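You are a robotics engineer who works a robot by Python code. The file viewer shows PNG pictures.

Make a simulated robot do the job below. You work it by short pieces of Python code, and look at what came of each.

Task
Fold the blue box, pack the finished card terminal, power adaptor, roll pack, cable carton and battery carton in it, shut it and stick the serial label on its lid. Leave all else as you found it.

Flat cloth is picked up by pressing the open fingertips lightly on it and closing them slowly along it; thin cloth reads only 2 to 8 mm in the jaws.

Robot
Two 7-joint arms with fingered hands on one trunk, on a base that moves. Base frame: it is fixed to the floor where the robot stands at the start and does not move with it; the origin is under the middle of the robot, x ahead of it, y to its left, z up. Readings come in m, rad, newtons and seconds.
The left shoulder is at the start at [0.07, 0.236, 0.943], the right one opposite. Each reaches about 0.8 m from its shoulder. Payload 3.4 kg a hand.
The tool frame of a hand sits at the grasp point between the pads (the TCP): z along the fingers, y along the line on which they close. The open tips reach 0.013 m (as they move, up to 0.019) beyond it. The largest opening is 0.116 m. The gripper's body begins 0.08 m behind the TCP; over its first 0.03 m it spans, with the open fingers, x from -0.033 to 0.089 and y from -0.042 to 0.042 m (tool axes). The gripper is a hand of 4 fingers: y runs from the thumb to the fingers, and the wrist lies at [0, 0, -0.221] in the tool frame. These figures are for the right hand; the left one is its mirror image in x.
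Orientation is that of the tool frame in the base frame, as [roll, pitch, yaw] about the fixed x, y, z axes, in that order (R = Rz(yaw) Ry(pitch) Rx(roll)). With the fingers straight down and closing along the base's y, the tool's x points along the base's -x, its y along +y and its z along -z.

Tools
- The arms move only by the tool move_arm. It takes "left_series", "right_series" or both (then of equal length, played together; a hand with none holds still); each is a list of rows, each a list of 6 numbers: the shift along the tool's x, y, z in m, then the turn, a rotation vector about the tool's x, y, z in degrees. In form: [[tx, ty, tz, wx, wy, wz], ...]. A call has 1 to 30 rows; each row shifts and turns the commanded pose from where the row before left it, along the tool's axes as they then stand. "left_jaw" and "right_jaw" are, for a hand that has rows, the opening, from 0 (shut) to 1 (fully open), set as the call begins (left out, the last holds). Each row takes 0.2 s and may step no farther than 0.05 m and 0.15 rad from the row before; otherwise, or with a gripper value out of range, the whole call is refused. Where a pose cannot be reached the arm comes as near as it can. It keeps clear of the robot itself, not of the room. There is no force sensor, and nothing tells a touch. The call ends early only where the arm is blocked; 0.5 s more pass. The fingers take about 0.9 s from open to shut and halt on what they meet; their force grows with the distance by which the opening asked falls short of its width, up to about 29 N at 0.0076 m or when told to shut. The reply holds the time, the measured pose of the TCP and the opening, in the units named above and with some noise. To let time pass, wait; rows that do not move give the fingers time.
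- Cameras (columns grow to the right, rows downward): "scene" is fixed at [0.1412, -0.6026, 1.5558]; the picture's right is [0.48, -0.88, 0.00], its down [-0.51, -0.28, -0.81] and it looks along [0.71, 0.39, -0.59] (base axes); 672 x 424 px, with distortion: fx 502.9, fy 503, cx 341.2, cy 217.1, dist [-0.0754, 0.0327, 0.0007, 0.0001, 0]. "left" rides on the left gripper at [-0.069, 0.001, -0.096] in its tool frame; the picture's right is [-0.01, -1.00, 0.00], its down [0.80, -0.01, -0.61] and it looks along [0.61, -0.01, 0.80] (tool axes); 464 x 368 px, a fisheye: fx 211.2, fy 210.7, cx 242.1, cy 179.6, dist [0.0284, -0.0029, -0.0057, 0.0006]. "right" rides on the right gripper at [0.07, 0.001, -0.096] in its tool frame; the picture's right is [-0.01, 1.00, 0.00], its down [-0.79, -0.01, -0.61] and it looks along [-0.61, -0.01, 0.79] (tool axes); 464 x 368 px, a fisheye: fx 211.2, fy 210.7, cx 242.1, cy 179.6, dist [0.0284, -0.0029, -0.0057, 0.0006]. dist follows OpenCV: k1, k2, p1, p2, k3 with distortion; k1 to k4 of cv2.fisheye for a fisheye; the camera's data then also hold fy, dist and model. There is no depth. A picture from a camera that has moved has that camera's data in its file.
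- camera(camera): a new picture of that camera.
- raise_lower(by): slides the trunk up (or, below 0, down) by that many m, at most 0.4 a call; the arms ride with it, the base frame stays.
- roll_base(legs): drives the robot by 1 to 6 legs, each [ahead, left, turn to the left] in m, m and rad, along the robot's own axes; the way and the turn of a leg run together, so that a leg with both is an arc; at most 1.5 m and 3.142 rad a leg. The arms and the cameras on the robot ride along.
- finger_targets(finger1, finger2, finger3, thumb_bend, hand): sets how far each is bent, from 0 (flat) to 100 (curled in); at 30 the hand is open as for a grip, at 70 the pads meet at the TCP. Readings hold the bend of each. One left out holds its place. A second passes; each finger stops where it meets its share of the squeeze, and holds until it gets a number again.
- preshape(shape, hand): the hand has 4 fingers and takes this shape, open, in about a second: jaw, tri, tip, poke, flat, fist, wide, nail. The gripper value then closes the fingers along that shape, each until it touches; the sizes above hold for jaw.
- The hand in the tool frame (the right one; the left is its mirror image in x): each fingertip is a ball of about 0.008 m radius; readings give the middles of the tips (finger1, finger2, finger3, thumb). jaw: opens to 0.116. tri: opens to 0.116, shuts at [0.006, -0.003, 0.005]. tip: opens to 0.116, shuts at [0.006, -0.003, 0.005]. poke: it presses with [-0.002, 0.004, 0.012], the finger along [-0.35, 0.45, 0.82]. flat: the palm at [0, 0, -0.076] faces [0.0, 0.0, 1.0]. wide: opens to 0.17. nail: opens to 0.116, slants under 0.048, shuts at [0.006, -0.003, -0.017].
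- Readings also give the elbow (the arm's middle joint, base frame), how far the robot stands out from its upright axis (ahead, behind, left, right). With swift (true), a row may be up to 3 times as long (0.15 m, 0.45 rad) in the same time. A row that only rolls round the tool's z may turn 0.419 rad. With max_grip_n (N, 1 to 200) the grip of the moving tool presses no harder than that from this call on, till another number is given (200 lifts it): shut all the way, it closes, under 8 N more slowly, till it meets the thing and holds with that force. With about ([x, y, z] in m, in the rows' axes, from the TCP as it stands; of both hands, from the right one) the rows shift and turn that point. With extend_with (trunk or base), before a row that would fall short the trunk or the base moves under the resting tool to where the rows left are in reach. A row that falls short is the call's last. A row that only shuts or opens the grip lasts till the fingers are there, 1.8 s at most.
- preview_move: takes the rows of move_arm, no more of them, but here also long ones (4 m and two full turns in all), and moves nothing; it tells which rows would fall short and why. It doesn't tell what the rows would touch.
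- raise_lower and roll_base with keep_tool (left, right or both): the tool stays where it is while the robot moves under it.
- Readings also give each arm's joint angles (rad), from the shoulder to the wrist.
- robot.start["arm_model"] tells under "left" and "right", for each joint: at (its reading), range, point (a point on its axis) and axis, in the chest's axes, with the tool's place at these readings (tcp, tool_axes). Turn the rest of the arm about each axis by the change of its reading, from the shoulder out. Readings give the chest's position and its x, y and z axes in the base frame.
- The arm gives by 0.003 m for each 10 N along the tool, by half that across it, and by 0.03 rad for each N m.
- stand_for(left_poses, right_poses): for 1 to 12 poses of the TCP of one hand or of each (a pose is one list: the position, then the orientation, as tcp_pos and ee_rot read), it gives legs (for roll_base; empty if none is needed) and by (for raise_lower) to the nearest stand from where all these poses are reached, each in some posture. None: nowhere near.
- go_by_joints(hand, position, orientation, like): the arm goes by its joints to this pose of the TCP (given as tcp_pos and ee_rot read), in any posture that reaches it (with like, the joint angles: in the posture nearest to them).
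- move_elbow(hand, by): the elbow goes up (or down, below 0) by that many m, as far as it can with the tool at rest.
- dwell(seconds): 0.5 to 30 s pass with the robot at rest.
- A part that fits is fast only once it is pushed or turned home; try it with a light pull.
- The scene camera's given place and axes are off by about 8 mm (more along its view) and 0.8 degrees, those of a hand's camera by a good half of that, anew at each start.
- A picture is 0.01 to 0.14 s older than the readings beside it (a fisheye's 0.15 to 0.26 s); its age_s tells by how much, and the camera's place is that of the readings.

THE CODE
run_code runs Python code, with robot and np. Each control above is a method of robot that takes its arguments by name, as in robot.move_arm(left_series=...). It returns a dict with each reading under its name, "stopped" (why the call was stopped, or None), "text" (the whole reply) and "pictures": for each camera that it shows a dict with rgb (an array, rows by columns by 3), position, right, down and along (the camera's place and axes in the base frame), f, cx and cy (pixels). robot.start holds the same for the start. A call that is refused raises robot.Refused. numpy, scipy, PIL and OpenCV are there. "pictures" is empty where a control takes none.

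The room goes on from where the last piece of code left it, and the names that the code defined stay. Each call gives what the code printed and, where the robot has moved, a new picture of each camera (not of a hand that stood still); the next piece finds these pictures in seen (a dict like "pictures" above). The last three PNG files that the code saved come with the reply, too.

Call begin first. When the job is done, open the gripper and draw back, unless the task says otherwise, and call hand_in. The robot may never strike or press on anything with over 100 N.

Request:
begin()

```text
The code runs in /workdir/runs/start0.
clock: 0.0
left_tcp_pos: [0.3744, 0.169, 0.9944]
left_ee_rot: [-3.141, -0.001, 3.142]
left_finger_gap: 0.1159
left_shape: jaw
left_bend: [30.0, 30.0, 30.0, 30.0]
left_fingertips: [[-0.0188, 0.0655, 0.0052], [0.0192, 0.0657, 0.0052], [0.0196, -0.0655, 0.0043], [-0.0191, -0.0656, 0.0047]]
left_joint angles: [2.19, 0.764, -1.429, 1.758, -0.977, 2.011, -0.408]
left_elbow: [0.2433, 0.4051, 1.0724]
right_tcp_pos: [0.4129, -0.2325, 1.0644]
right_ee_rot: [3.141, 0.001, 3.141]
right_finger_gap: 0.116
right_shape: jaw
right_bend: [30.0, 30.0, 30.0, 30.0]
right_fingertips: [[0.019, 0.0661, 0.0042], [-0.0198, 0.0648, 0.0046], [-0.0181, -0.0658, 0.0048], [0.019, -0.0665, 0.0052]]
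right_joint angles: [-0.335, 2.557, 0.86, 1.37, -0.675, 1.909, 2.145]
right_elbow: [0.1662, -0.3696, 1.1645]
trunk travel left (down, up): [-0.45, 0.49]
robot x, y, heading: [0.0011, 0.0028, -0.001]
stands out: [0.471, 0.263, 0.472, 0.446]
chest position: [0.0022, -0.0003, 0.9431]
chest axes: [[1.0, 0.0, -0.0023], [0.0, 1.0, 0.0], [0.0023, 0.0, 1.0]]
at 0 s; pictures: scene, right, left
```

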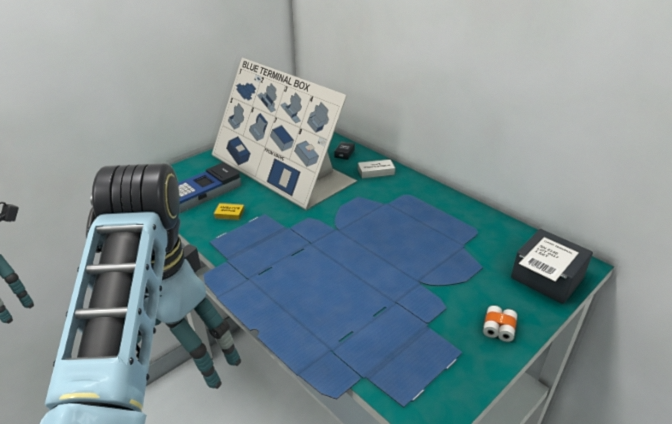

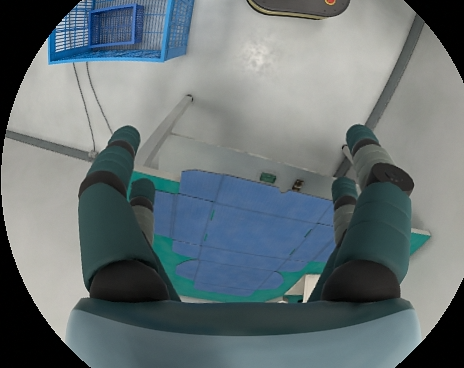

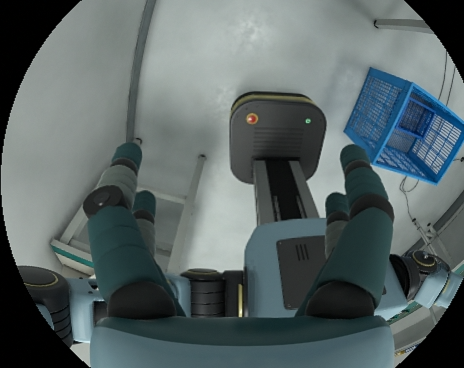

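```python
import cv2, numpy as np
from PIL import Image
S=robot.start
print(S.keys())
print({k:(v if k!='rgb' else v.shape) for k,v in S['pictures']['scene'].items()})
print({k:(v if k!='rgb' else v.shape) for k,v in S['pictures']['right'].items()})
print(S['arm_model'])
im=S['pictures']['scene']['rgb']
def crop(im,x0,y0,x1,y1,s,name):
    Image.fromarray(im[y0:y1,x0:x1]).resize((int((x1-x0)*s),int((y1-y0)*s)),Image.LANCZOS).save(name)
crop(im,200,45,365,215,6,'a.png')
crop(im,160,120,640,424,3,'b.png')
```

```text
dict_keys(['stopped', 'text', 'clock', 'left_tcp_pos', 'left_ee_rot', 'left_finger_gap', 'left_shape', 'left_bend', 'left_fingertips', 'left_joint angles', 'left_elbow', 'right_tcp_pos', 'right_ee_rot', 'right_finger_gap', 'right_shape', 'right_bend', 'right_fingertips', 'right_joint angles', 'right_elbow', 'trunk travel left (down, up)', 'robot x, y, heading', 'stands out', 'chest position', 'chest axes', 'pictures', 'arm_model'])
{'position': array([ 0.1412, -0.6026,  1.5558]), 'right': array([ 0.4831, -0.8756,  0.    ]), 'down': array([-0.5148, -0.2841, -0.8089]), 'along': array([ 0.7082,  0.3908, -0.588 ]), 'f': 502.9, 'cx': 341.2, 'cy': 217.1, 'fy': 503.0, 'dist': array([-0.0754,  0.0327,  0.0007,  0.0001,  0.    ]), 'model': 'radial', 'age_s': 0.104, 'rgb': (424, 672, 3)}
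{'position': array([ 0.3443, -0.2323,  1.1592]), 'right': array([1.150e-02, 9.999e-01, 5.000e-04]), 'down': array([ 0.795 , -0.0094,  0.6065]), 'along': array([ 0.6065, -0.0066, -0.7951]), 'f': 211.2, 'cx': 242.1, 'cy': 179.6, 'fy': 210.7, 'dist': array([ 0.0284, -0.0029, -0.0057,  0.0006]), 'model': 'fisheye', 'age_s': 0.232, 'rgb': (368, 464, 3)}
{'left': {'at': [2.19004, 0.76463, -1.42977, 1.75685, -0.97773, 2.01027, -0.40858], 'range': [[-1.15192, 2.96706], [-0.40143, 2.56563], [-2.56563, 2.56563], [0.03491, 2.51327], [-2.86234, 2.86234], [-2.00713, 2.00713], [-3.00197, 3.00197]], 'point': [[0.0679, 0.1692, 0.0002], [0.0679, 0.2361, 0.0002], [0.116, 0.2929, 0.0347], [0.2419, 0.405, 0.1299], [0.2958, 0.3401, 0.1859], [0.3699, 0.1688, 0.2739], [0.37, 0.1687, 0.2189]], 'axis': [[0.0, -1.0, 0.0], [-0.5823, 0.0, 0.813], [-0.5867, -0.6923, -0.4201], [0.6556, -0.1014, -0.7483], [-0.3587, 0.8302, -0.4267], [0.9174, 0.3979, 0.003], [-0.0033, 0.0002, 1.0]], 'slides': [False, False, False, False, False, False, False], 'tcp': [0.3706, 0.1687, 0.0525], 'tool_axes': [[-1.0, -0.0007, -0.0033], [-0.0007, 1.0, -0.0002], [0.0033, -0.0002, -1.0]]}, 'right': {'at': [-0.33493, 2.55761, 0.86097, 1.37078, -0.67562, 1.90869, 2.14449], 'range': [[-1.15192, 2.96706], [-0.40143, 2.56563], [-2.56563, 2.56563], [0.03491, 2.51327], [-2.86234, 2.86234], [-2.00713, 2.00713], [-3.00197, 3.00197]], 'point': [[0.0679, -0.1691, 0.0003], [0.0679, -0.236, 0.0003], [0.0902, -0.2813, 0.065], [0.164, -0.3687, 0.2212], [0.2442, -0.3382, 0.2749], [0.4076, -0.2328, 0.3441], [0.4079, -0.2328, 0.2891]], 'axis': [[0.0, -1.0, 0.0], [-0.9452, 0.0, 0.3266], [0.2725, -0.5513, 0.7886], [-0.5995, 0.5437, 0.5873], [0.7917, 0.5106, 0.3354], [-0.5413, 0.8408, -0.0023], [0.0048, 0.0003, -1.0]], 'slides': [False, False, False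, False, False, False, False], 'tcp': [0.4086, -0.2327, 0.1227], 'tool_axes': [[-1.0, 0.0017, -0.0048], [0.0017, 1.0, 0.0003], [0.0048, 0.0003, -1.0]]}}
at 0 s; pictures: a.png, b.png
```

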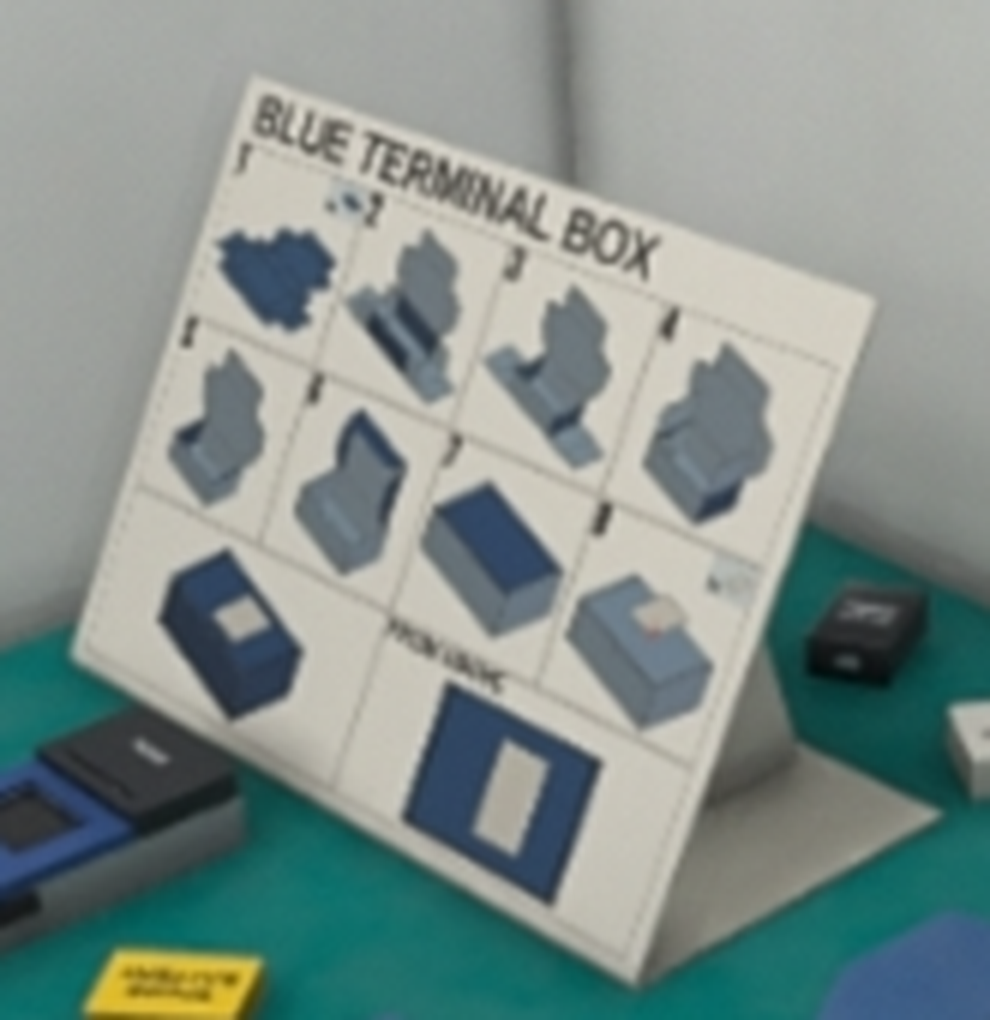

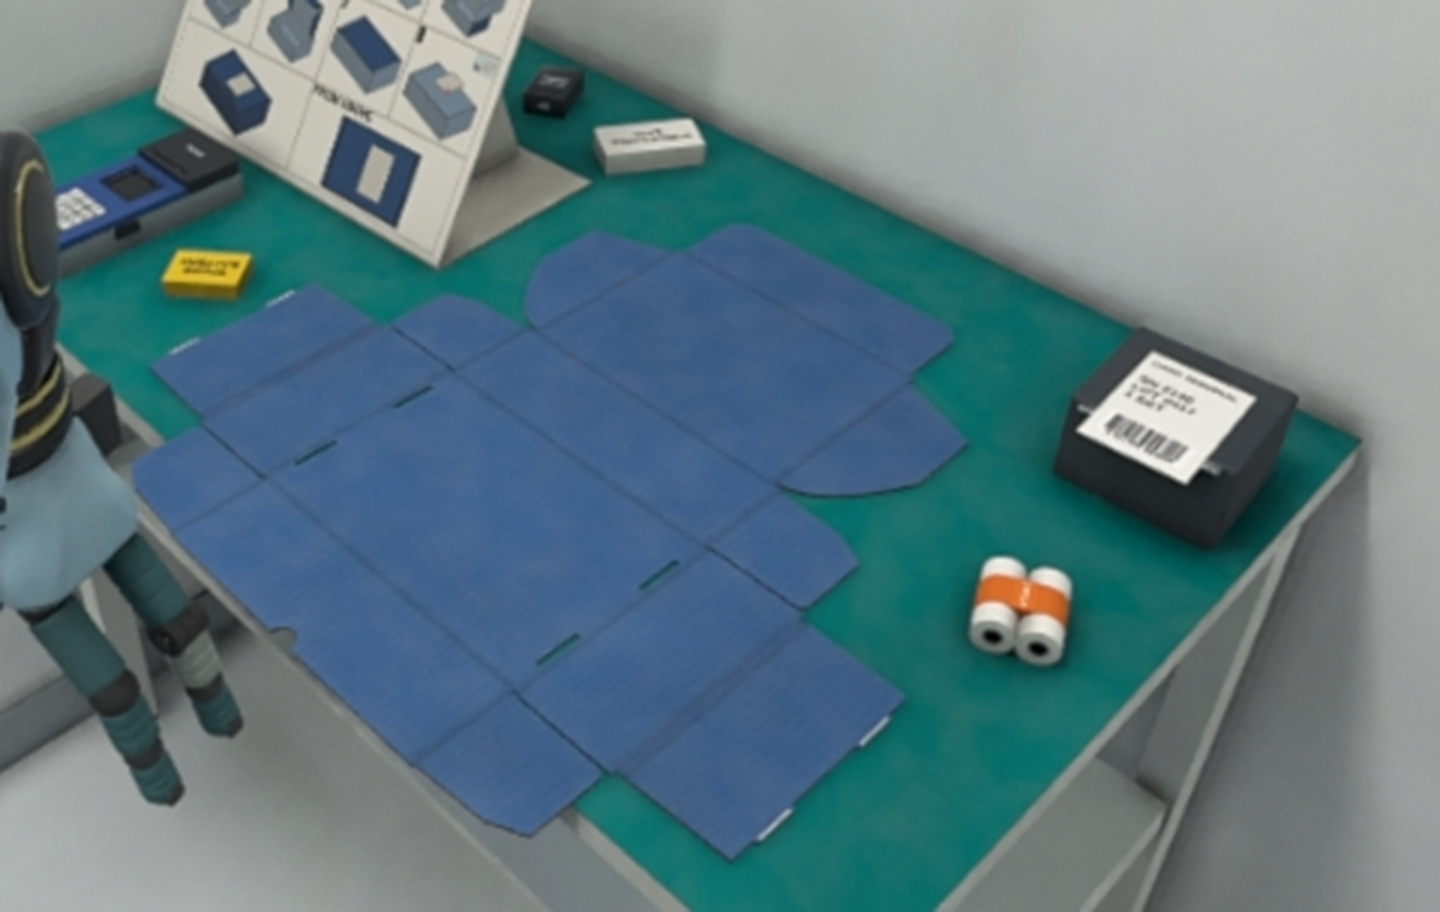

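```python
import math
from scipy.spatial.transform import Rotation as Rot
np.set_printoptions(precision=4, suppress=True, linewidth=160)
def Kof(c): return np.array([[c['f'],0,c['cx']],[0,c['fy'],c['cy']],[0,0,1.]])
def Rcam(c): return np.array([c['right'],c['down'],c['along']]).T
def ray(c,uv):
    uv=np.array(uv,float).reshape(-1,1,2)
    if c['model']=='fisheye':
        x=(uv[:,0,0]-c['cx'])/c['f']; y=(uv[:,0,1]-c['cy'])/c['fy']
        td=np.hypot(x,y); t=td.copy(); k=c['dist']
        for _ in range(20):
            f=t*(1+k[0]*t**2+k[1]*t**4+k[2]*t**6+k[3]*t**8)-td
            df=1+3*k[0]*t**2+5*k[1]*t**4+7*k[2]*t**6+9*k[3]*t**8
            t=t-f/df
        s=np.sin(t)/np.maximum(td,1e-9)
        d=np.stack([x*s,y*s,np.cos(t)],1)
    else:
        p=cv2.undistortPoints(uv,Kof(c),np.array(c['dist'],float)).reshape(-1,2)
        d=np.c_[p,np.ones(len(p))]; d/=np.linalg.norm(d,axis=1)[:,None]
    return d@Rcam(c).T
def proj(c,P):
    P=np.array(P,float).reshape(-1,3)
    q=(P-c['position'])@Rcam(c)
    k=c['dist']
    if c['model']=='fisheye':
        r=np.hypot(q[:,0],q[:,1]); t=np.arctan2(r,q[:,2])
        td=t*(1+k[0]*t**2+k[1]*t**4+k[2]*t**6+k[3]*t**8)
        x=q[:,0]/np.maximum(r,1e-9)*td; y=q[:,1]/np.maximum(r,1e-9)*td
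    else:
        a=q[:,0]/q[:,2]; b=q[:,1]/q[:,2]; r2=a*a+b*b
        g=1+k[0]*r2+k[1]*r2**2+k[4]*r2**3
        x=a*g+2*k[2]*a*b+k[3]*(r2+2*a*a); y=b*g+k[2]*(r2+2*b*b)+2*k[3]*a*b
    return np.c_[x*c['f']+c['cx'],y*c['fy']+c['cy']]
def onz(c,uv,z):
    d=ray(c,uv); t=(z-c['position'][2])/d[:,2]
    return c['position']+d*t[:,None]
def tri(obs):
    A=np.zeros((3,3)); b=np.zeros(3)
    for c,uv in obs:
        d=ray(c,uv)[0]; M=np.eye(3)-np.outer(d,d); A+=M; b+=M@c['position']
    P=np.linalg.solve(A,b)
    res=[np.linalg.norm(np.cross(ray(c,uv)[0],P-c['position'])) for c,uv in obs]
    return P,np.array(res)
sc0=S['pictures']['scene']; r0=S['pictures']['right']
crop(r0['rgb'],130,150,350,310,5,'a.png')
for z in (0.7,0.75,0.8):
    print(z, onz(sc0,[[613,266],[248,279],[331,350],[396,302],[311,243],[404,405]],z))
```

```text
0.7 [[ 1.3245 -0.7567  0.7   ]
 [ 0.8314  0.0426  0.7   ]
 [ 0.74   -0.2473  0.7   ]
 [ 0.9368 -0.3109  0.7   ]
 [ 1.0283 -0.0198  0.7   ]
 [ 0.6919 -0.4368  0.7   ]]
0.75 [[ 1.2553 -0.7477  0.75  ]
 [ 0.7911  0.0049  0.75  ]
 [ 0.7051 -0.2681  0.75  ]
 [ 0.8903 -0.328   0.75  ]
 [ 0.9764 -0.0539  0.75  ]
 [ 0.6597 -0.4465  0.75  ]]
0.8 [[ 1.1862 -0.7387  0.8   ]
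 [ 0.7508 -0.0328  0.8   ]
 [ 0.6701 -0.2888  0.8   ]
 [ 0.8438 -0.345   0.8   ]
 [ 0.9246 -0.0879  0.8   ]
 [ 0.6276 -0.4562  0.8   ]]
at 0 s; pictures: a.png
```

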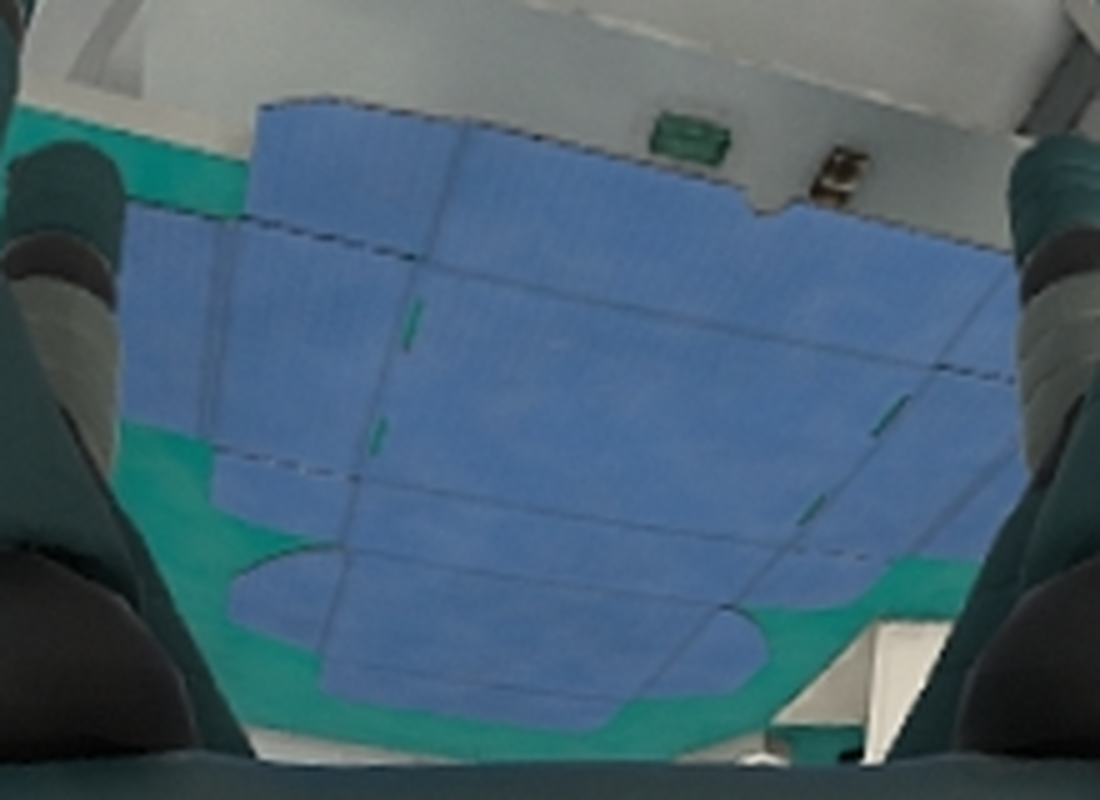

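```python
pairs={'FL':((248.3,279.3),(317.6,223.4)),'FR':((331.7,350),(213.6,202)),'BR':((395.7,302.3),(201.6,245.8)),'BL':((311,242.7),(287,259.2))}
for k,(a,b) in pairs.items():
    print(k,tri([(sc0,np.array(a)-.5),(r0,np.array(b)-.5)]))
def ortho(c,z,x0,x1,y0,y1,ppm=1000,grid=0.05,name=None):
    # top view: up = +x, left = +y
    H=int((x1-x0)*ppm); W=int((y1-y0)*ppm)
    X,Y=np.meshgrid(x1-(np.arange(H)+.5)/ppm,y1-(np.arange(W)+.5)/ppm,indexing='ij')
    P=np.stack([X.ravel(),Y.ravel(),np.full(X.size,z)],1)
    uv=proj(c,P).astype(np.float32).reshape(H,W,2)
    im=cv2.remap(c['rgb'],uv[...,0],uv[...,1],cv2.INTER_CUBIC)
    im=np.ascontiguousarray(im)
    if grid:
        for x in np.arange(np.ceil(x0/grid)*grid,x1,grid):
            r=int((x1-x)*ppm); cv2.line(im,(0,r),(12,r),(255,255,0),1); cv2.putText(im,'%.2f'%x,(14,r+4),0,0.4,(255,255,0),1)
            for y in np.arange(np.ceil(y0/grid)*grid,y1,grid):
                cc=int((y1-y)*ppm); cv2.circle(im,(cc,r),1,(255,255,0),-1)
        for y in np.arange(np.ceil(y0/grid)*grid,y1,grid):
            cc=int((y1-y)*ppm); cv2.line(im,(cc,0),(cc,12),(255,255,0),1); cv2.putText(im,'%.2f'%y,(cc-18,24),0,0.4,(255,255,0),1)
    if name: Image.fromarray(im).save(name)
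    return im
_=ortho(sc0,0.80,0.5,1.45,-0.85,0.6,1000,0.1,'a.png')
```

```text
FL (array([ 0.727 , -0.0542,  0.8325]), array([0.0022, 0.0022]))
FR (array([ 0.6546, -0.2989,  0.8268]), array([0.0018, 0.0018]))
BR (array([ 0.8221, -0.3509,  0.8258]), array([0.002, 0.002]))
BL (array([ 0.8968, -0.1052,  0.8288]), array([0.0002, 0.0002]))
at 0 s; pictures: a.png
```

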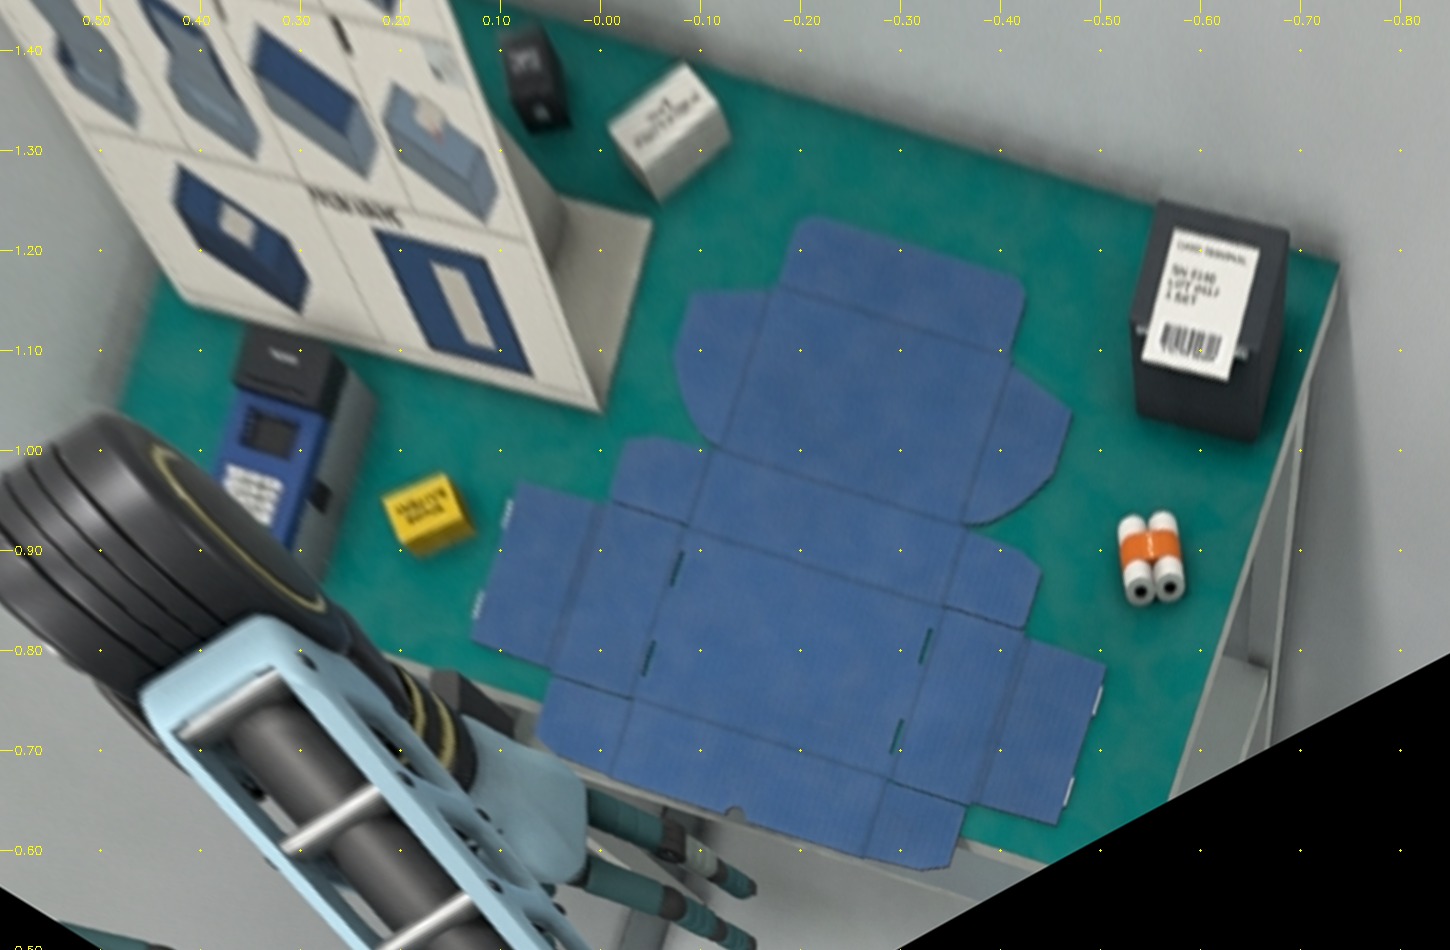

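```python
last=dict(S)
CMD={}
def meas(h,r=None):
    r=r or last
    return np.array(r[h+'_tcp_pos'],float),Rot.from_euler('xyz',r[h+'_ee_rot']).as_matrix()
def sync(h=None):
    for k in ([h] if h else ['left','right']): CMD[k]=meas(k)
sync()
def upd(r):
    global last
    last.update({k:v for k,v in r.items() if k!='pictures'})
    if r.get('stopped'): print('STOPPED:',r['stopped'])
    return r
r=upd(robot.raise_lower(by=0.3)); print(r['text'])
r=upd(robot.roll_base(legs=[[0,0,-0.287],[0.15,0.025,0]])); print(r['text'])
sync()
```

```text
clock: 4.2
left_tcp_pos: [0.3762, 0.1691, 1.2945]
left_ee_rot: [-3.141, -0.003, 3.142]
left_finger_gap: 0.1159
left_shape: jaw
left_bend: [30.0, 30.0, 30.0, 30.0]
left_fingertips: [[-0.0188, 0.0655, 0.0052], [0.0192, 0.0657, 0.0052], [0.0196, -0.0655, 0.0043], [-0.0191, -0.0656, 0.0047]]
left_joint angles: [2.192, 0.763, -1.429, 1.752, -0.976, 2.014, -0.41]
left_elbow: [0.2483, 0.404, 1.3712]
right_tcp_pos: [0.4146, -0.2312, 1.3637]
right_ee_rot: [3.14, 0.001, 3.141]
right_finger_gap: 0.116
right_shape: jaw
right_bend: [30.0, 30.0, 30.0, 30.0]
right_fingertips: [[0.019, 0.0661, 0.0042], [-0.0198, 0.0648, 0.0046], [-0.0181, -0.0658, 0.0048], [0.019, -0.0665, 0.0052]]
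right_joint angles: [-0.337, 2.56, 0.866, 1.363, -0.675, 1.915, 2.145]
right_elbow: [0.1639, -0.3635, 1.4602]
trunk travel left (down, up): [-0.75, 0.19]
robot x, y, heading: [0.0011, 0.0028, -0.001]
stands out: [0.471, 0.263, 0.472, 0.445]
chest position: [0.0033, -0.0, 1.2407]
chest axes: [[1.0, 0.0, -0.0024], [0.0, 1.0, 0.0], [0.0024, 0.0, 1.0]]
clock: 7.5
left_tcp_pos: [0.5557, 0.0377, 1.2946]
left_ee_rot: [3.14, -0.001, 2.854]
left_finger_gap: 0.1159
left_shape: jaw
left_bend: [30.0, 30.0, 30.0, 30.0]
left_fingertips: [[-0.0188, 0.0655, 0.0052], [0.0192, 0.0657, 0.0052], [0.0196, -0.0655, 0.0043], [-0.0191, -0.0656, 0.0047]]
left_joint angles: [2.194, 0.763, -1.428, 1.751, -0.974, 2.016, -0.408]
left_elbow: [0.5001, 0.3025, 1.3737]
right_tcp_pos: [0.4788, -0.3577, 1.3649]
right_ee_rot: [3.141, 0.0, 2.854]
right_finger_gap: 0.116
right_shape: jaw
right_bend: [30.0, 30.0, 30.0, 30.0]
right_fingertips: [[0.019, 0.0661, 0.0042], [-0.0198, 0.0648, 0.0046], [-0.0181, -0.0658, 0.0048], [0.019, -0.0665, 0.0052]]
right_joint angles: [-0.335, 2.56, 0.866, 1.363, -0.675, 1.916, 2.145]
right_elbow: [0.2075, -0.4173, 1.46]
trunk travel left (down, up): [-0.748, 0.192]
robot x, y, heading: [0.15, -0.0182, -0.29]
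stands out: [0.47, 0.263, 0.472, 0.446]
chest position: [0.151, -0.0199, 1.2415]
chest axes: [[0.9592, -0.2829, -0.0015], [0.2829, 0.9592, 0.0002], [0.0014, -0.0006, 1.0]]
at 7 s; pictures: scene, right, left
```

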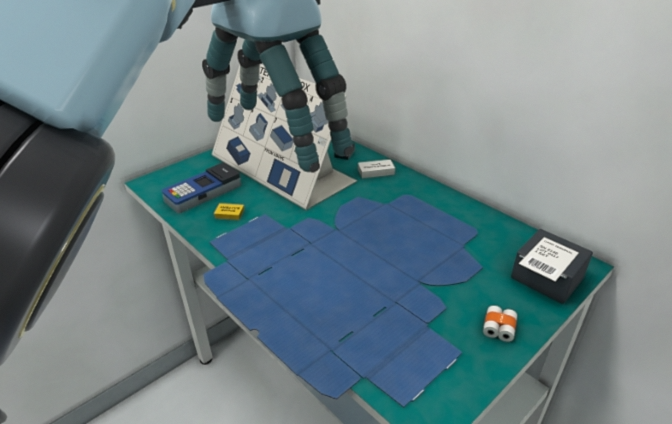

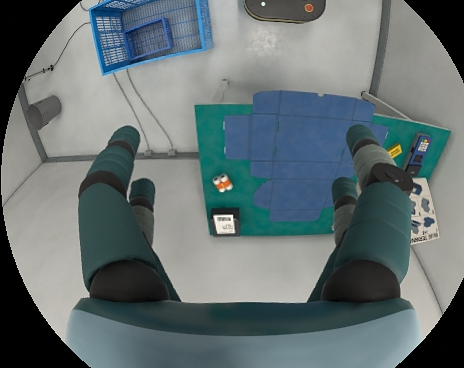

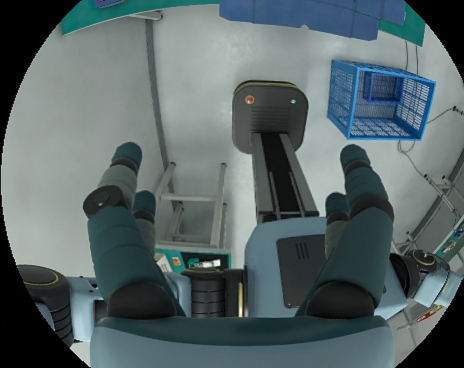

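```python
TH=-0.287; O=np.array([0.775,-0.202,0.0])
RW=Rot.from_euler('z',TH).as_matrix()
def toW(p): return (np.array(p,float)-O)@RW
def frW(p): return np.array(p,float)@RW.T+O
def camW(c):
    d=dict(c); d['position']=toW(c['position'])
    for k in ('right','down','along'): d[k]=np.array(c[k])@RW
    return d
def meas(h,r=None):
    r=r or last
    return toW(r[h+'_tcp_pos']),RW.T@Rot.from_euler('xyz',r[h+'_ee_rot']).as_matrix()
sync()
def unit(v): v=np.array(v,float); return v/np.linalg.norm(v)
def ori(z,y):
    z=unit(z); y=np.array(y,float); y=unit(y-z*(y@z)); return np.array([np.cross(y,z),y,z]).T
def tips(h,r=None):
    r=r or last; p,R=meas(h,r); return p+np.array(r[h+'_fingertips'])@R.T
def seg(p0,R0,p1,R1,n):
    rv=Rot.from_matrix(R0.T@R1).as_rotvec()
    return [(p0+(p1-p0)*i/n,R0@Rot.from_rotvec(rv*i/n).as_matrix()) for i in range(1,n+1)]
def nsteps(p0,R0,p1,R1,v,w):
    return max(1,int(np.ceil(max(np.linalg.norm(p1-p0)/v,Rot.from_matrix(R0.T@R1).magnitude()/w)-1e-6)))
def rows_of(p,R,poses):
    out=[]
    for q,Q in poses:
        out.append([float(a) for a in list(R.T@(q-p))+list(np.degrees(Rot.from_matrix(R.T@Q).as_rotvec()))]); p,R=q,Q
    return out
def plan(L=None,Rr=None,v=0.04,w=0.13):
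    # L, Rr: lists of waypoints (p,R) (R None keeps); equal length if both
    W={h:x for h,x in (('left',L),('right',Rr)) if x is not None}
    W={h:([x] if isinstance(x,tuple) else x) for h,x in W.items()}
    cur={h:CMD[h] for h in W}; out={h:[] for h in W}
    N=max(len(x) for x in W.values())
    for i in range(N):
        tg={}
        for h in W:
            q,Q=W[h][min(i,len(W[h])-1)]
            tg[h]=(cur[h][0] if q is None else np.array(q,float),cur[h][1] if Q is None else Q)
        n=max(nsteps(*cur[h],*tg[h],v,w) for h in W)
        for h in W:
            out[h]+=seg(*cur[h],*tg[h],n); cur[h]=tg[h]
    return out
def state(hs=('left','right')):
    for h in hs:
        p,R=meas(h); e=p-CMD[h][0]; a=np.degrees(Rot.from_matrix(R@CMD[h][1].T).as_rotvec())
        print(h,'p',p,'err mm',(e*1000).round(1),'deg',a.round(1),'gap',last[h+'_finger_gap'],'q',np.round(last[h+'_joint angles'],2),'elb',toW(last[h+'_elbow']).round(2))
def go(L=None,R=None,v=0.04,w=0.13,lj=None,rj=None,quiet=False,**kw):
    P=plan(L,R,v,w); n=len(next(iter(P.values()))); ok=True
    for i in range(0,n,30):
        a=dict(kw)
        for h in P: a[h+'_series']=rows_of(*CMD[h],P[h][i:i+30])
        if i==0:
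            if lj is not None: a['left_jaw']=lj
            if rj is not None: a['right_jaw']=rj
        r=upd(robot.move_arm(**a))
        if r.get('stopped'):
            print(r['text']); 
            for h in P: sync(h)
            ok=False; break
        for h in P: CMD[h]=P[h][i:i+30][-1]
    if not quiet: state(list(P))
    return ok
def prev(L=None,R=None):
    P=plan(L,R,0.2,0.5); a={h+'_series':rows_of(*CMD[h],P[h]) for h in P}
    r=robot.preview_move(**a); print(r['text']); return r
def cam(n): return camW(robot.camera(camera=n)['pictures'][n])
sc=camW(seen['scene'])
_=ortho(sc,0.83,-0.25,0.6,-0.55,0.85,1000,0.1,'a.png')
state()
```

```text
left p [-0.2782  0.1678  1.2946] err mm [0. 0. 0.] deg [0. 0. 0.] gap 0.1159 q [ 2.19  0.76 -1.43  1.75 -0.97  2.02 -0.41] elb [-0.41  0.41  1.37]
right p [-0.24   -0.2332  1.3649] err mm [0. 0. 0.] deg [0. 0. 0.] gap 0.116 q [-0.34  2.56  0.87  1.36 -0.68  1.92  2.14] elb [-0.48 -0.37  1.46]
at 7 s; pictures: a.png
```

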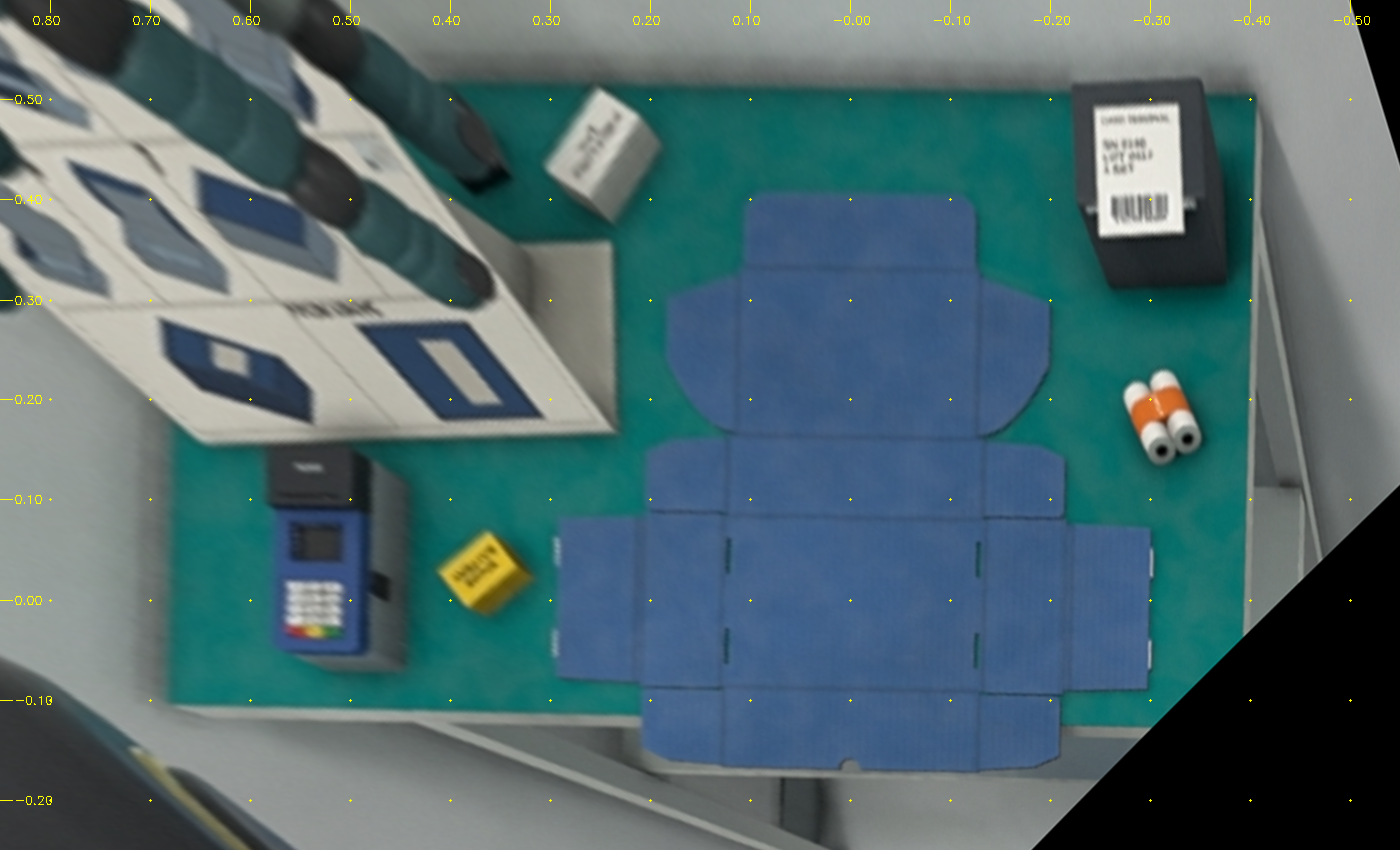

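```python
def basepos():
    b=last['robot x, y, heading']; return toW([b[0],b[1],0])[:2],b[2]-TH
def roll(legs,**kw):
    r=upd(robot.roll_base(legs=legs,**kw)); sync(); print('base',basepos()); return r
def lift(by,**kw):
    r=upd(robot.raise_lower(by=by,**kw)); sync(); print('chest',toW(last['chest position'])); return r
roll([[0.13,0,0]])
a=np.radians(10)
Rl=ori([np.cos(a),0,-np.sin(a)],[0,1,0])
prev(L=(np.array([0.06,0.44,1.10]),Rl))
```

```text
base (array([-0.5187, -0.0023]), 0.0030000000000000027)
left hand would fall short: row 3 (row 3: joint 3, 5 at its end (1 is at the shoulder); short by 0.022 m and 0.087 rad; another posture of the arm reaches the last pose; with extend_with the robot looks for a place from which the rows are in reach)
left fingertips at the last pose, as now bent (base frame): [[0.984, 0.264, 1.117], [0.978, 0.265, 1.08], [0.941, 0.139, 1.08], [0.947, 0.137, 1.118]]
at 10 s; pictures: scene, right, left
```

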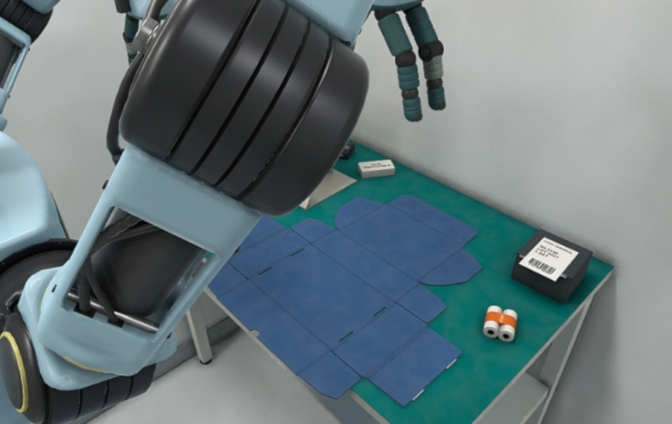

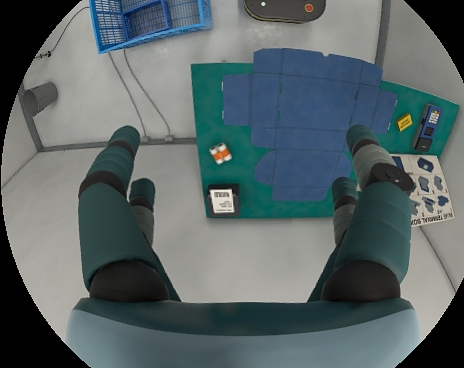

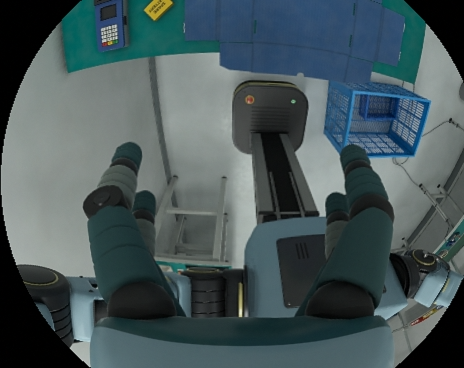

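```python
AM={h:{k:np.array(v) for k,v in S['arm_model'][h].items()} for h in ('left','right')}
def rodr(a,t):
    K=np.array([[0,-a[2],a[1]],[a[2],0,-a[0]],[-a[1],a[0],0]]); return np.eye(3)+np.sin(t)*K+(1-np.cos(t))*K@K
for h in AM: AM[h]['axis']=AM[h]['axis']/np.linalg.norm(AM[h]['axis'],axis=1)[:,None]
def fk(h,q):
    m=AM[h]; R=np.eye(3); t=np.zeros(3); pts=[]; axs=[]
    for i in range(7):
        pts.append(R@m['point'][i]+t); axs.append(R@m['axis'][i])
        Ri=rodr(m['axis'][i],q[i]-m['at'][i]); t=t+R@(m['point'][i]-Ri@m['point'][i]); R=R@Ri
    return R@m['tcp']+t,R@m['tool_axes'].T,np.array(pts),np.array(axs)
def chest():
    return toW(last['chest position']),RW.T@np.array(last['chest axes']).T
for h in AM:
    p,R,pts,_=fk(h,last[h+'_joint angles']); c,C=chest()
    print(h,c+C@p,meas(h)[0],(C@R).round(2).tolist(),meas(h)[1].round(2).tolist())
print(chest())
```

```text
left [-0.1507  0.1688  1.2952] [-0.1499  0.1684  1.2948] [[-1.0, -0.0, 0.0], [-0.0, 1.0, -0.0], [-0.0, -0.0, -1.0]] [[-1.0, 0.0, -0.0], [0.0, 1.0, 0.0], [0.0, 0.0, -1.0]]
right [-0.1127 -0.2328  1.3655] [-0.1096 -0.2337  1.3647] [[-1.0, 0.0, 0.0], [0.0, 1.0, 0.0], [-0.0, 0.0, -1.0]] [[-1.0, 0.0, 0.0], [0.0, 1.0, 0.0], [0.0, 0.0, -1.0]]
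(array([-0.5207, -0.0004,  1.2407]), array([[ 1.    , -0.0001,  0.0013],
       [ 0.0001,  1.    , -0.    ],
       [-0.0012,  0.0001,  1.    ]]))
at 10 s; pictures: none, as the robot has not moved
```

```python
def ik(h,p,R,q0,ch=None,it=60,center=0.0):
    c,C=ch or chest(); pt=C.T@(np.array(p)-c); Rt=C.T@R
    lo,hi=AM[h]['range'].T; q=np.clip(np.array(q0,float),lo,hi); mid=(lo+hi)/2; hw=(hi-lo)/2
    for k in range(it):
        pp,RR,pts,axs=fk(h,q)
        e=np.r_[pt-pp,0.3*Rot.from_matrix(Rt@RR.T).as_rotvec()]
        J=np.vstack([np.cross(axs,pp-pts).T,0.3*axs.T])
        Ji=J.T@np.linalg.inv(J@J.T+1e-4*np.eye(6))
        dq=Ji@e
        if center and k<it-10:
            u=(q-mid)/hw; dq+=(np.eye(7)-Ji@J)@(-center*u**5)
        elif np.linalg.norm(e)<1e-4: break
        m=np.abs(dq).max()
        if m>0.4: dq*=0.4/m
        q=np.clip(q+dq,lo,hi)
    pp,RR,pts,axs=fk(h,q)
    err=np.linalg.norm(np.r_[pt-pp,0.3*Rot.from_matrix(Rt@RR.T).as_rotvec()])
    return q,err,np.minimum(q-lo,hi-q).min(),c+pts@C.T
rng=np.random.default_rng(0)
def iks(h,p,R,ch=None,n=24,show=True):
    lo,hi=AM[h]['range'].T; out=[]
    for i in range(n):
        q,e,m,pts=ik(h,p,R,lo+(hi-lo)*(0.15+0.7*rng.random(7)),ch,center=0.3)
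        if e<1e-3 and all(np.abs(q-o[0]).max()>0.5 for o in out): out.append((q,m,pts))
    out.sort(key=lambda o:-o[1])
    if show:
        for q,m,pts in out[:5]: print('  ',h,q.round(2),'margin %.2f'%m,'elbow',pts[3].round(2))
    return out
def gj(h,p,R,like=None):
    a=dict(hand=h,position=[float(x) for x in frW(p)],orientation=[float(x) for x in Rot.from_matrix(RW@R).as_euler('xyz')])
    if like is not None: a['like']=[float(x) for x in like]
    r=upd(robot.go_by_joints(**a)); 
    if r.get('stopped'): sync(h)
    else: CMD[h]=(np.array(p,float),R)
    state([h]); return r
print('sign'); _=iks('left',[0.06,0.44,1.10],Rl)
for name,z,y in (('down y+',[0,0,-1],[0,1,0]),('down y-',[0,0,-1],[0,-1,0]),('down x+',[0,0,-1],[1,0,0]),('down x-',[0,0,-1],[-1,0,0])):
    print(name); _=iks('left',[0,0.13,0.86],ori(z,y)); _=iks('right',[0,-0.13,0.86],ori(z,y))
```

```text
sign
   left [-0.36  1.99 -0.24  1.95 -0.78 -0.6  -2.01] margin 0.57 elbow [-0.39  0.49  1.33]
   left [ 0.14  0.26  0.53  1.95  0.77 -0.9   1.09] margin 0.57 elbow [-0.39  0.32  0.99]
   left [-0.11  0.73  0.33  1.95  0.76 -0.57  1.6 ] margin 0.57 elbow [-0.45  0.43  1.04]
   left [-0.03  0.58  0.39  1.95 -2.35  0.67 -1.72] margin 0.51 elbow [-0.43  0.39  1.02]
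   left [ 0.55  1.63 -0.91  1.95 -0.52 -0.38 -2.62] margin 0.39 elbow [-0.43  0.51  1.25]
down y+
   left [ 1.29  0.48 -1.66  1.32 -1.77  1.3  -0.69] margin 0.70 elbow [-0.21  0.34  1.17]
   left [ 0.9   0.4  -1.06  1.32  0.93 -1.6   2.32] margin 0.41 elbow [-0.24  0.32  1.09]
   left [ 0.64  0.15 -0.55  1.32  0.44 -1.81  2.06] margin 0.20 elbow [-0.27  0.26  1.04]
   right [ 1.19  0.48 -1.5   1.32  1.26 -1.38 -0.71] margin 0.62 elbow [-0.21 -0.34  1.15]
   right [ 1.24  0.48 -1.58  1.32 -1.82  1.34  2.44] margin 0.56 elbow [-0.21 -0.34  1.16]
down y-
   left [ 1.19  0.48 -1.52  1.32  1.28 -1.37 -0.71] margin 0.63 elbow [-0.21  0.34  1.15]
   left [ 1.23  0.48 -1.57  1.32 -1.83  1.35  2.44] margin 0.56 elbow [-0.21  0.34  1.16]
   left [ 0.75  0.29 -0.78  1.32  0.69 -1.72 -0.94] margin 0.29 elbow [-0.26  0.29  1.06]
   right [ 1.3   0.48 -1.67  1.32 -1.75  1.29 -0.69] margin 0.71 elbow [-0.21 -0.34  1.17]
   right [ 1.03  0.45 -1.26  1.32  1.09 -1.5   2.38] margin 0.51 elbow [-0.23 -0.33  1.12]
   right [ 0.67  0.2  -0.62  1.32  0.52 -1.78  2.11] margin 0.23 elbow [-0.27 -0.27  1.04]
down x+
   left [ 1.31  0.48 -1.69  1.32 -1.74  1.28 -2.26] margin 0.72 elbow [-0.21  0.34  1.17]
   left [ 1.19  0.48 -1.51  1.32  1.27 -1.38  0.86] margin 0.63 elbow [-0.21  0.34  1.15]
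   left [ 0.79  0.33 -0.86  1.32  0.76 -1.69  0.67] margin 0.32 elbow [-0.25  0.3   1.07]
   right [ 1.33  0.47 -1.71  1.32 -1.73  1.27 -2.26] margin 0.73 elbow [-0.2  -0.34  1.17]
   right [ 1.19  0.48 -1.51  1.32  1.27 -1.38  0.86] margin 0.63 elbow [-0.21 -0.34  1.15]
   right [ 0.77  0.31 -0.82  1.32  0.72 -1.71  0.65] margin 0.30 elbow [-0.25 -0.3   1.06]
down x-
   left [ 1.29  0.48 -1.66  1.32 -1.76  1.3   0.88] margin 0.71 elbow [-0.21  0.34  1.17]
   left [ 1.23  0.48 -1.57  1.32  1.32 -1.35 -2.27] margin 0.66 elbow [-0.21  0.34  1.16]
   right [ 1.34  0.47 -1.74  1.32 -1.71  1.26  0.89] margin 0.75 elbow [-0.2  -0.33  1.18]
   right [ 1.24  0.48 -1.58  1.32  1.32 -1.34 -2.27] margin 0.66 elbow [-0.21 -0.34  1.16]
at 10 s; pictures: none, as the robot has not moved
```

```python
p=np.array([-0.06,0.44,1.2])
q,e,m,pts=ik('left',p,Rl,[0.14,0.26,0.53,1.95,0.77,-0.9,1.09],center=0.3); print(q,e,m)
gj('left',p,Rl,q)
p=np.array([-0.05,-0.2,1.15]); Rr=ori([0.3,0,-1],[0,-1,0])
o=iks('right',p,Rr)
go(L=(np.array([0.04,0.44,1.10]),None))
```

```text
[-0.1401  0.4723  0.8356  2.3807  0.9857 -1.1249  1.4308] 8.172355755654335e-05 0.13255059272978187
left p [-0.0597  0.439   1.2011] err mm [ 0.3 -1.   1.1] deg [0.1 0.1 0.1] gap 0.1159 q [ 0.61  2.36 -0.99  2.39  2.22  0.42  1.3 ] elb [-0.54  0.45  1.4 ]
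   right [ 1.96  0.97 -1.63  2.   -1.51  1.57 -0.54] margin 0.44 elbow [-0.29 -0.45  1.31]
   right [ 1.91  0.97 -1.57  2.    1.61 -1.59  2.6 ] margin 0.40 elbow [-0.28 -0.45  1.3 ]
   right [-0.59  2.34  0.82  2.   -1.22  1.2  -0.62] margin 0.23 elbow [-0.32 -0.42  1.4 ]
   right [-0.58  2.34  0.81  2.    1.93 -1.2   2.52] margin 0.22 elbow [-0.32 -0.42  1.4 ]
left p [0.0378 0.4408 1.0984] err mm [-2.2  0.8 -1.6] deg [ 0.   0.  -0.1] gap 0.1159 q [ 0.15  1.8  -0.64  2.03  2.41  0.49  0.86] elb [-0.44  0.51  1.29]
at 15 s; pictures: scene, left
```

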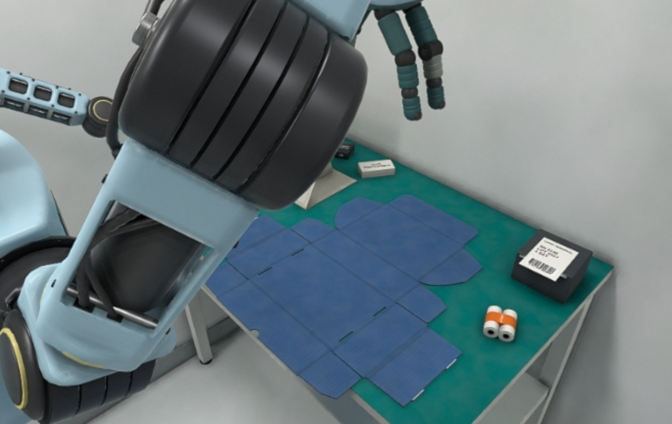

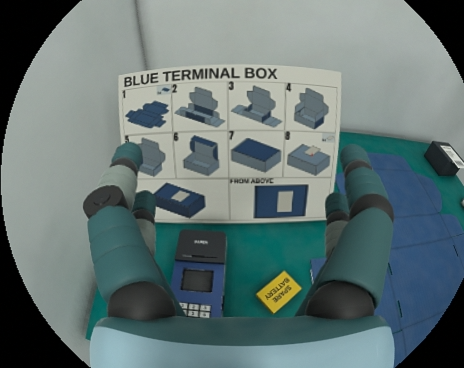

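```python
l1=camW(seen['left']); sc0w=camW(sc0)
# sign corners: scene (start) / left
cs={'TL':((200+251/6,45+76/6),(118,74)),'TR':((200+877/6,45+299/6),(341,72)),'BR':((200+637/6,45+988/6),(334,221))}
for k,(a,b) in cs.items(): print(k,tri([(sc0w,np.array(a)-.5),(l1,b)]))
crop(l1['rgb'],110,55,350,230,5,'a.png')
```

```text
TL (array([0.3158, 0.6703, 1.0812]), array([0.0009, 0.0009]))
TR (array([0.3319, 0.2572, 1.0779]), array([0.0017, 0.0017]))
BR (array([0.1759, 0.2436, 0.8204]), array([0.0005, 0.0005]))
at 15 s; pictures: a.png
```

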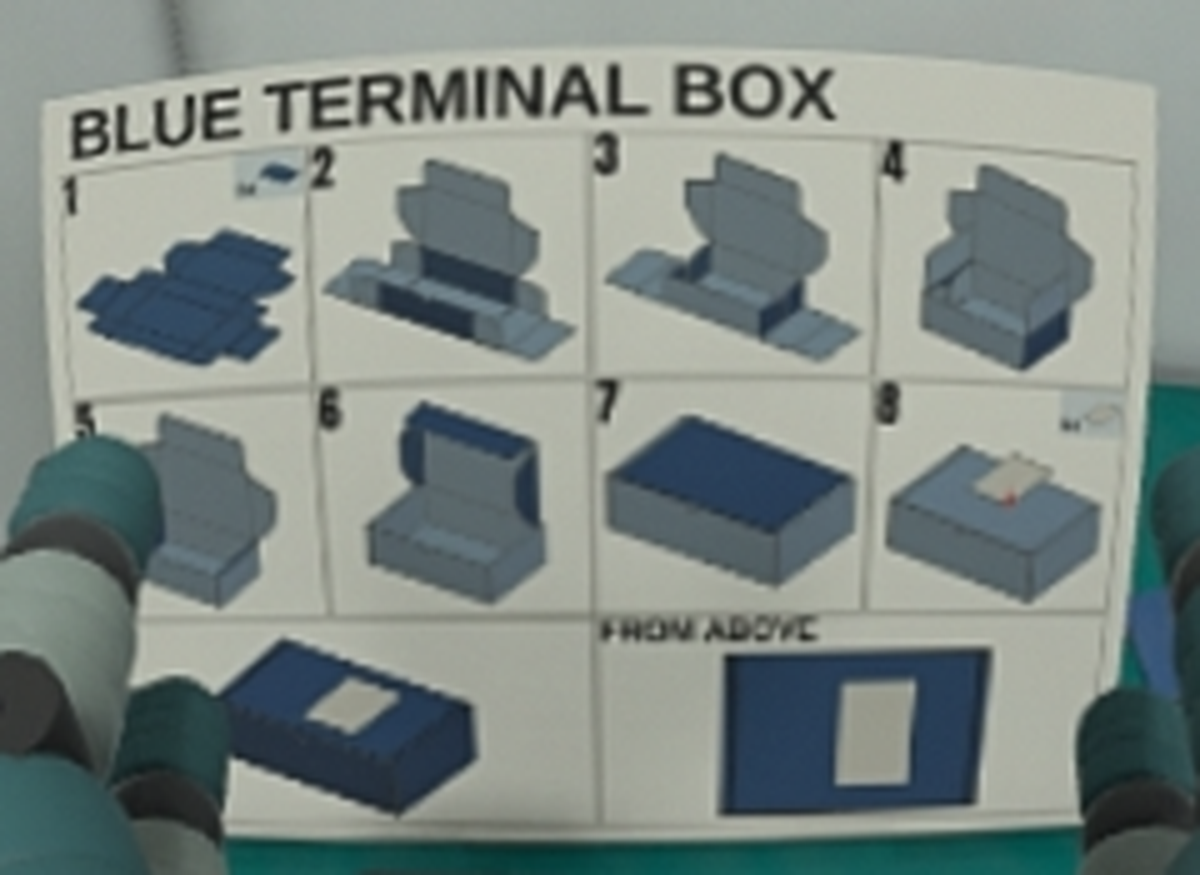

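```python
def planeview(c,o,ex,ey,w,hh,ppm,name=None):
    # o = top-left corner, ex right, ey down
    W=int(w*ppm);H=int(hh*ppm)
    U,V=np.meshgrid((np.arange(W)+.5)/ppm,(np.arange(H)+.5)/ppm)
    P=np.array(o)+U.reshape(-1,1)*np.array(ex)+V.reshape(-1,1)*np.array(ey)
    uv=proj(c,P).astype(np.float32).reshape(H,W,2)
    im=cv2.remap(c['rgb'],uv[...,0],uv[...,1],cv2.INTER_CUBIC)
    if name: Image.fromarray(im).save(name)
    return im
TL=np.array([0.3158,0.6703,1.0812]);TR=np.array([0.3319,0.2572,1.0779]);BR=np.array([0.1759,0.2436,0.8204])
ex=unit(TR-TL); ey=unit(BR-TR); ey=unit(ey-ex*(ex@ey))
a=np.radians(10); Rl=ori([np.cos(a),0,-np.sin(a)],[0,1,0])
go(L=(np.array([0.19,0.55,1.04]),Rl)); robot.dwell(seconds=0.5); c1=cam('left')
go(L=(np.array([0.19,0.36,1.04]),Rl)); robot.dwell(seconds=0.5); c2=cam('left')
a=np.radians(22); Rl2=ori([np.cos(a),0,-np.sin(a)],[0,1,0])
go(L=(np.array([0.155,0.35,0.95]),Rl2)); robot.dwell(seconds=0.5); c3=cam('left')
_=planeview(c1,TL-0.01*ex,ex,ey,0.24,0.22,4500,'a.png')
_=planeview(c2,TL+0.19*ex,ex,ey,0.24,0.22,4500,'b.png')
_=planeview(c3,TL+0.19*ex+0.1*ey,ex,ey,0.24,0.22,4500,'c.png')
```

```text
left p [0.1884 0.5497 1.0388] err mm [-1.6 -0.3 -1.2] deg [-0.  -0.  -0.3] gap 0.1159 q [ 0.74  0.92 -0.57  0.86  2.37 -0.29  0.21] elb [-0.31  0.45  1.12]
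left p [0.1896 0.3611 1.0388] err mm [-0.4  1.1 -1.2] deg [0.1 0.  0.2] gap 0.1159 q [ 1.09  1.04 -1.41  1.46  2.73  0.44  0.3 ] elb [-0.31  0.46  1.17]
left p [0.1544 0.3512 0.9486] err mm [-0.6  1.2 -1.4] deg [-0.1 -0.2 -0.1] gap 0.1159 q [ 1.25  1.02 -1.79  1.48  2.85  0.48  0.38] elb [-0.3   0.45  1.18]
at 21 s; pictures: scene, left, a.png, b.png, c.png
```

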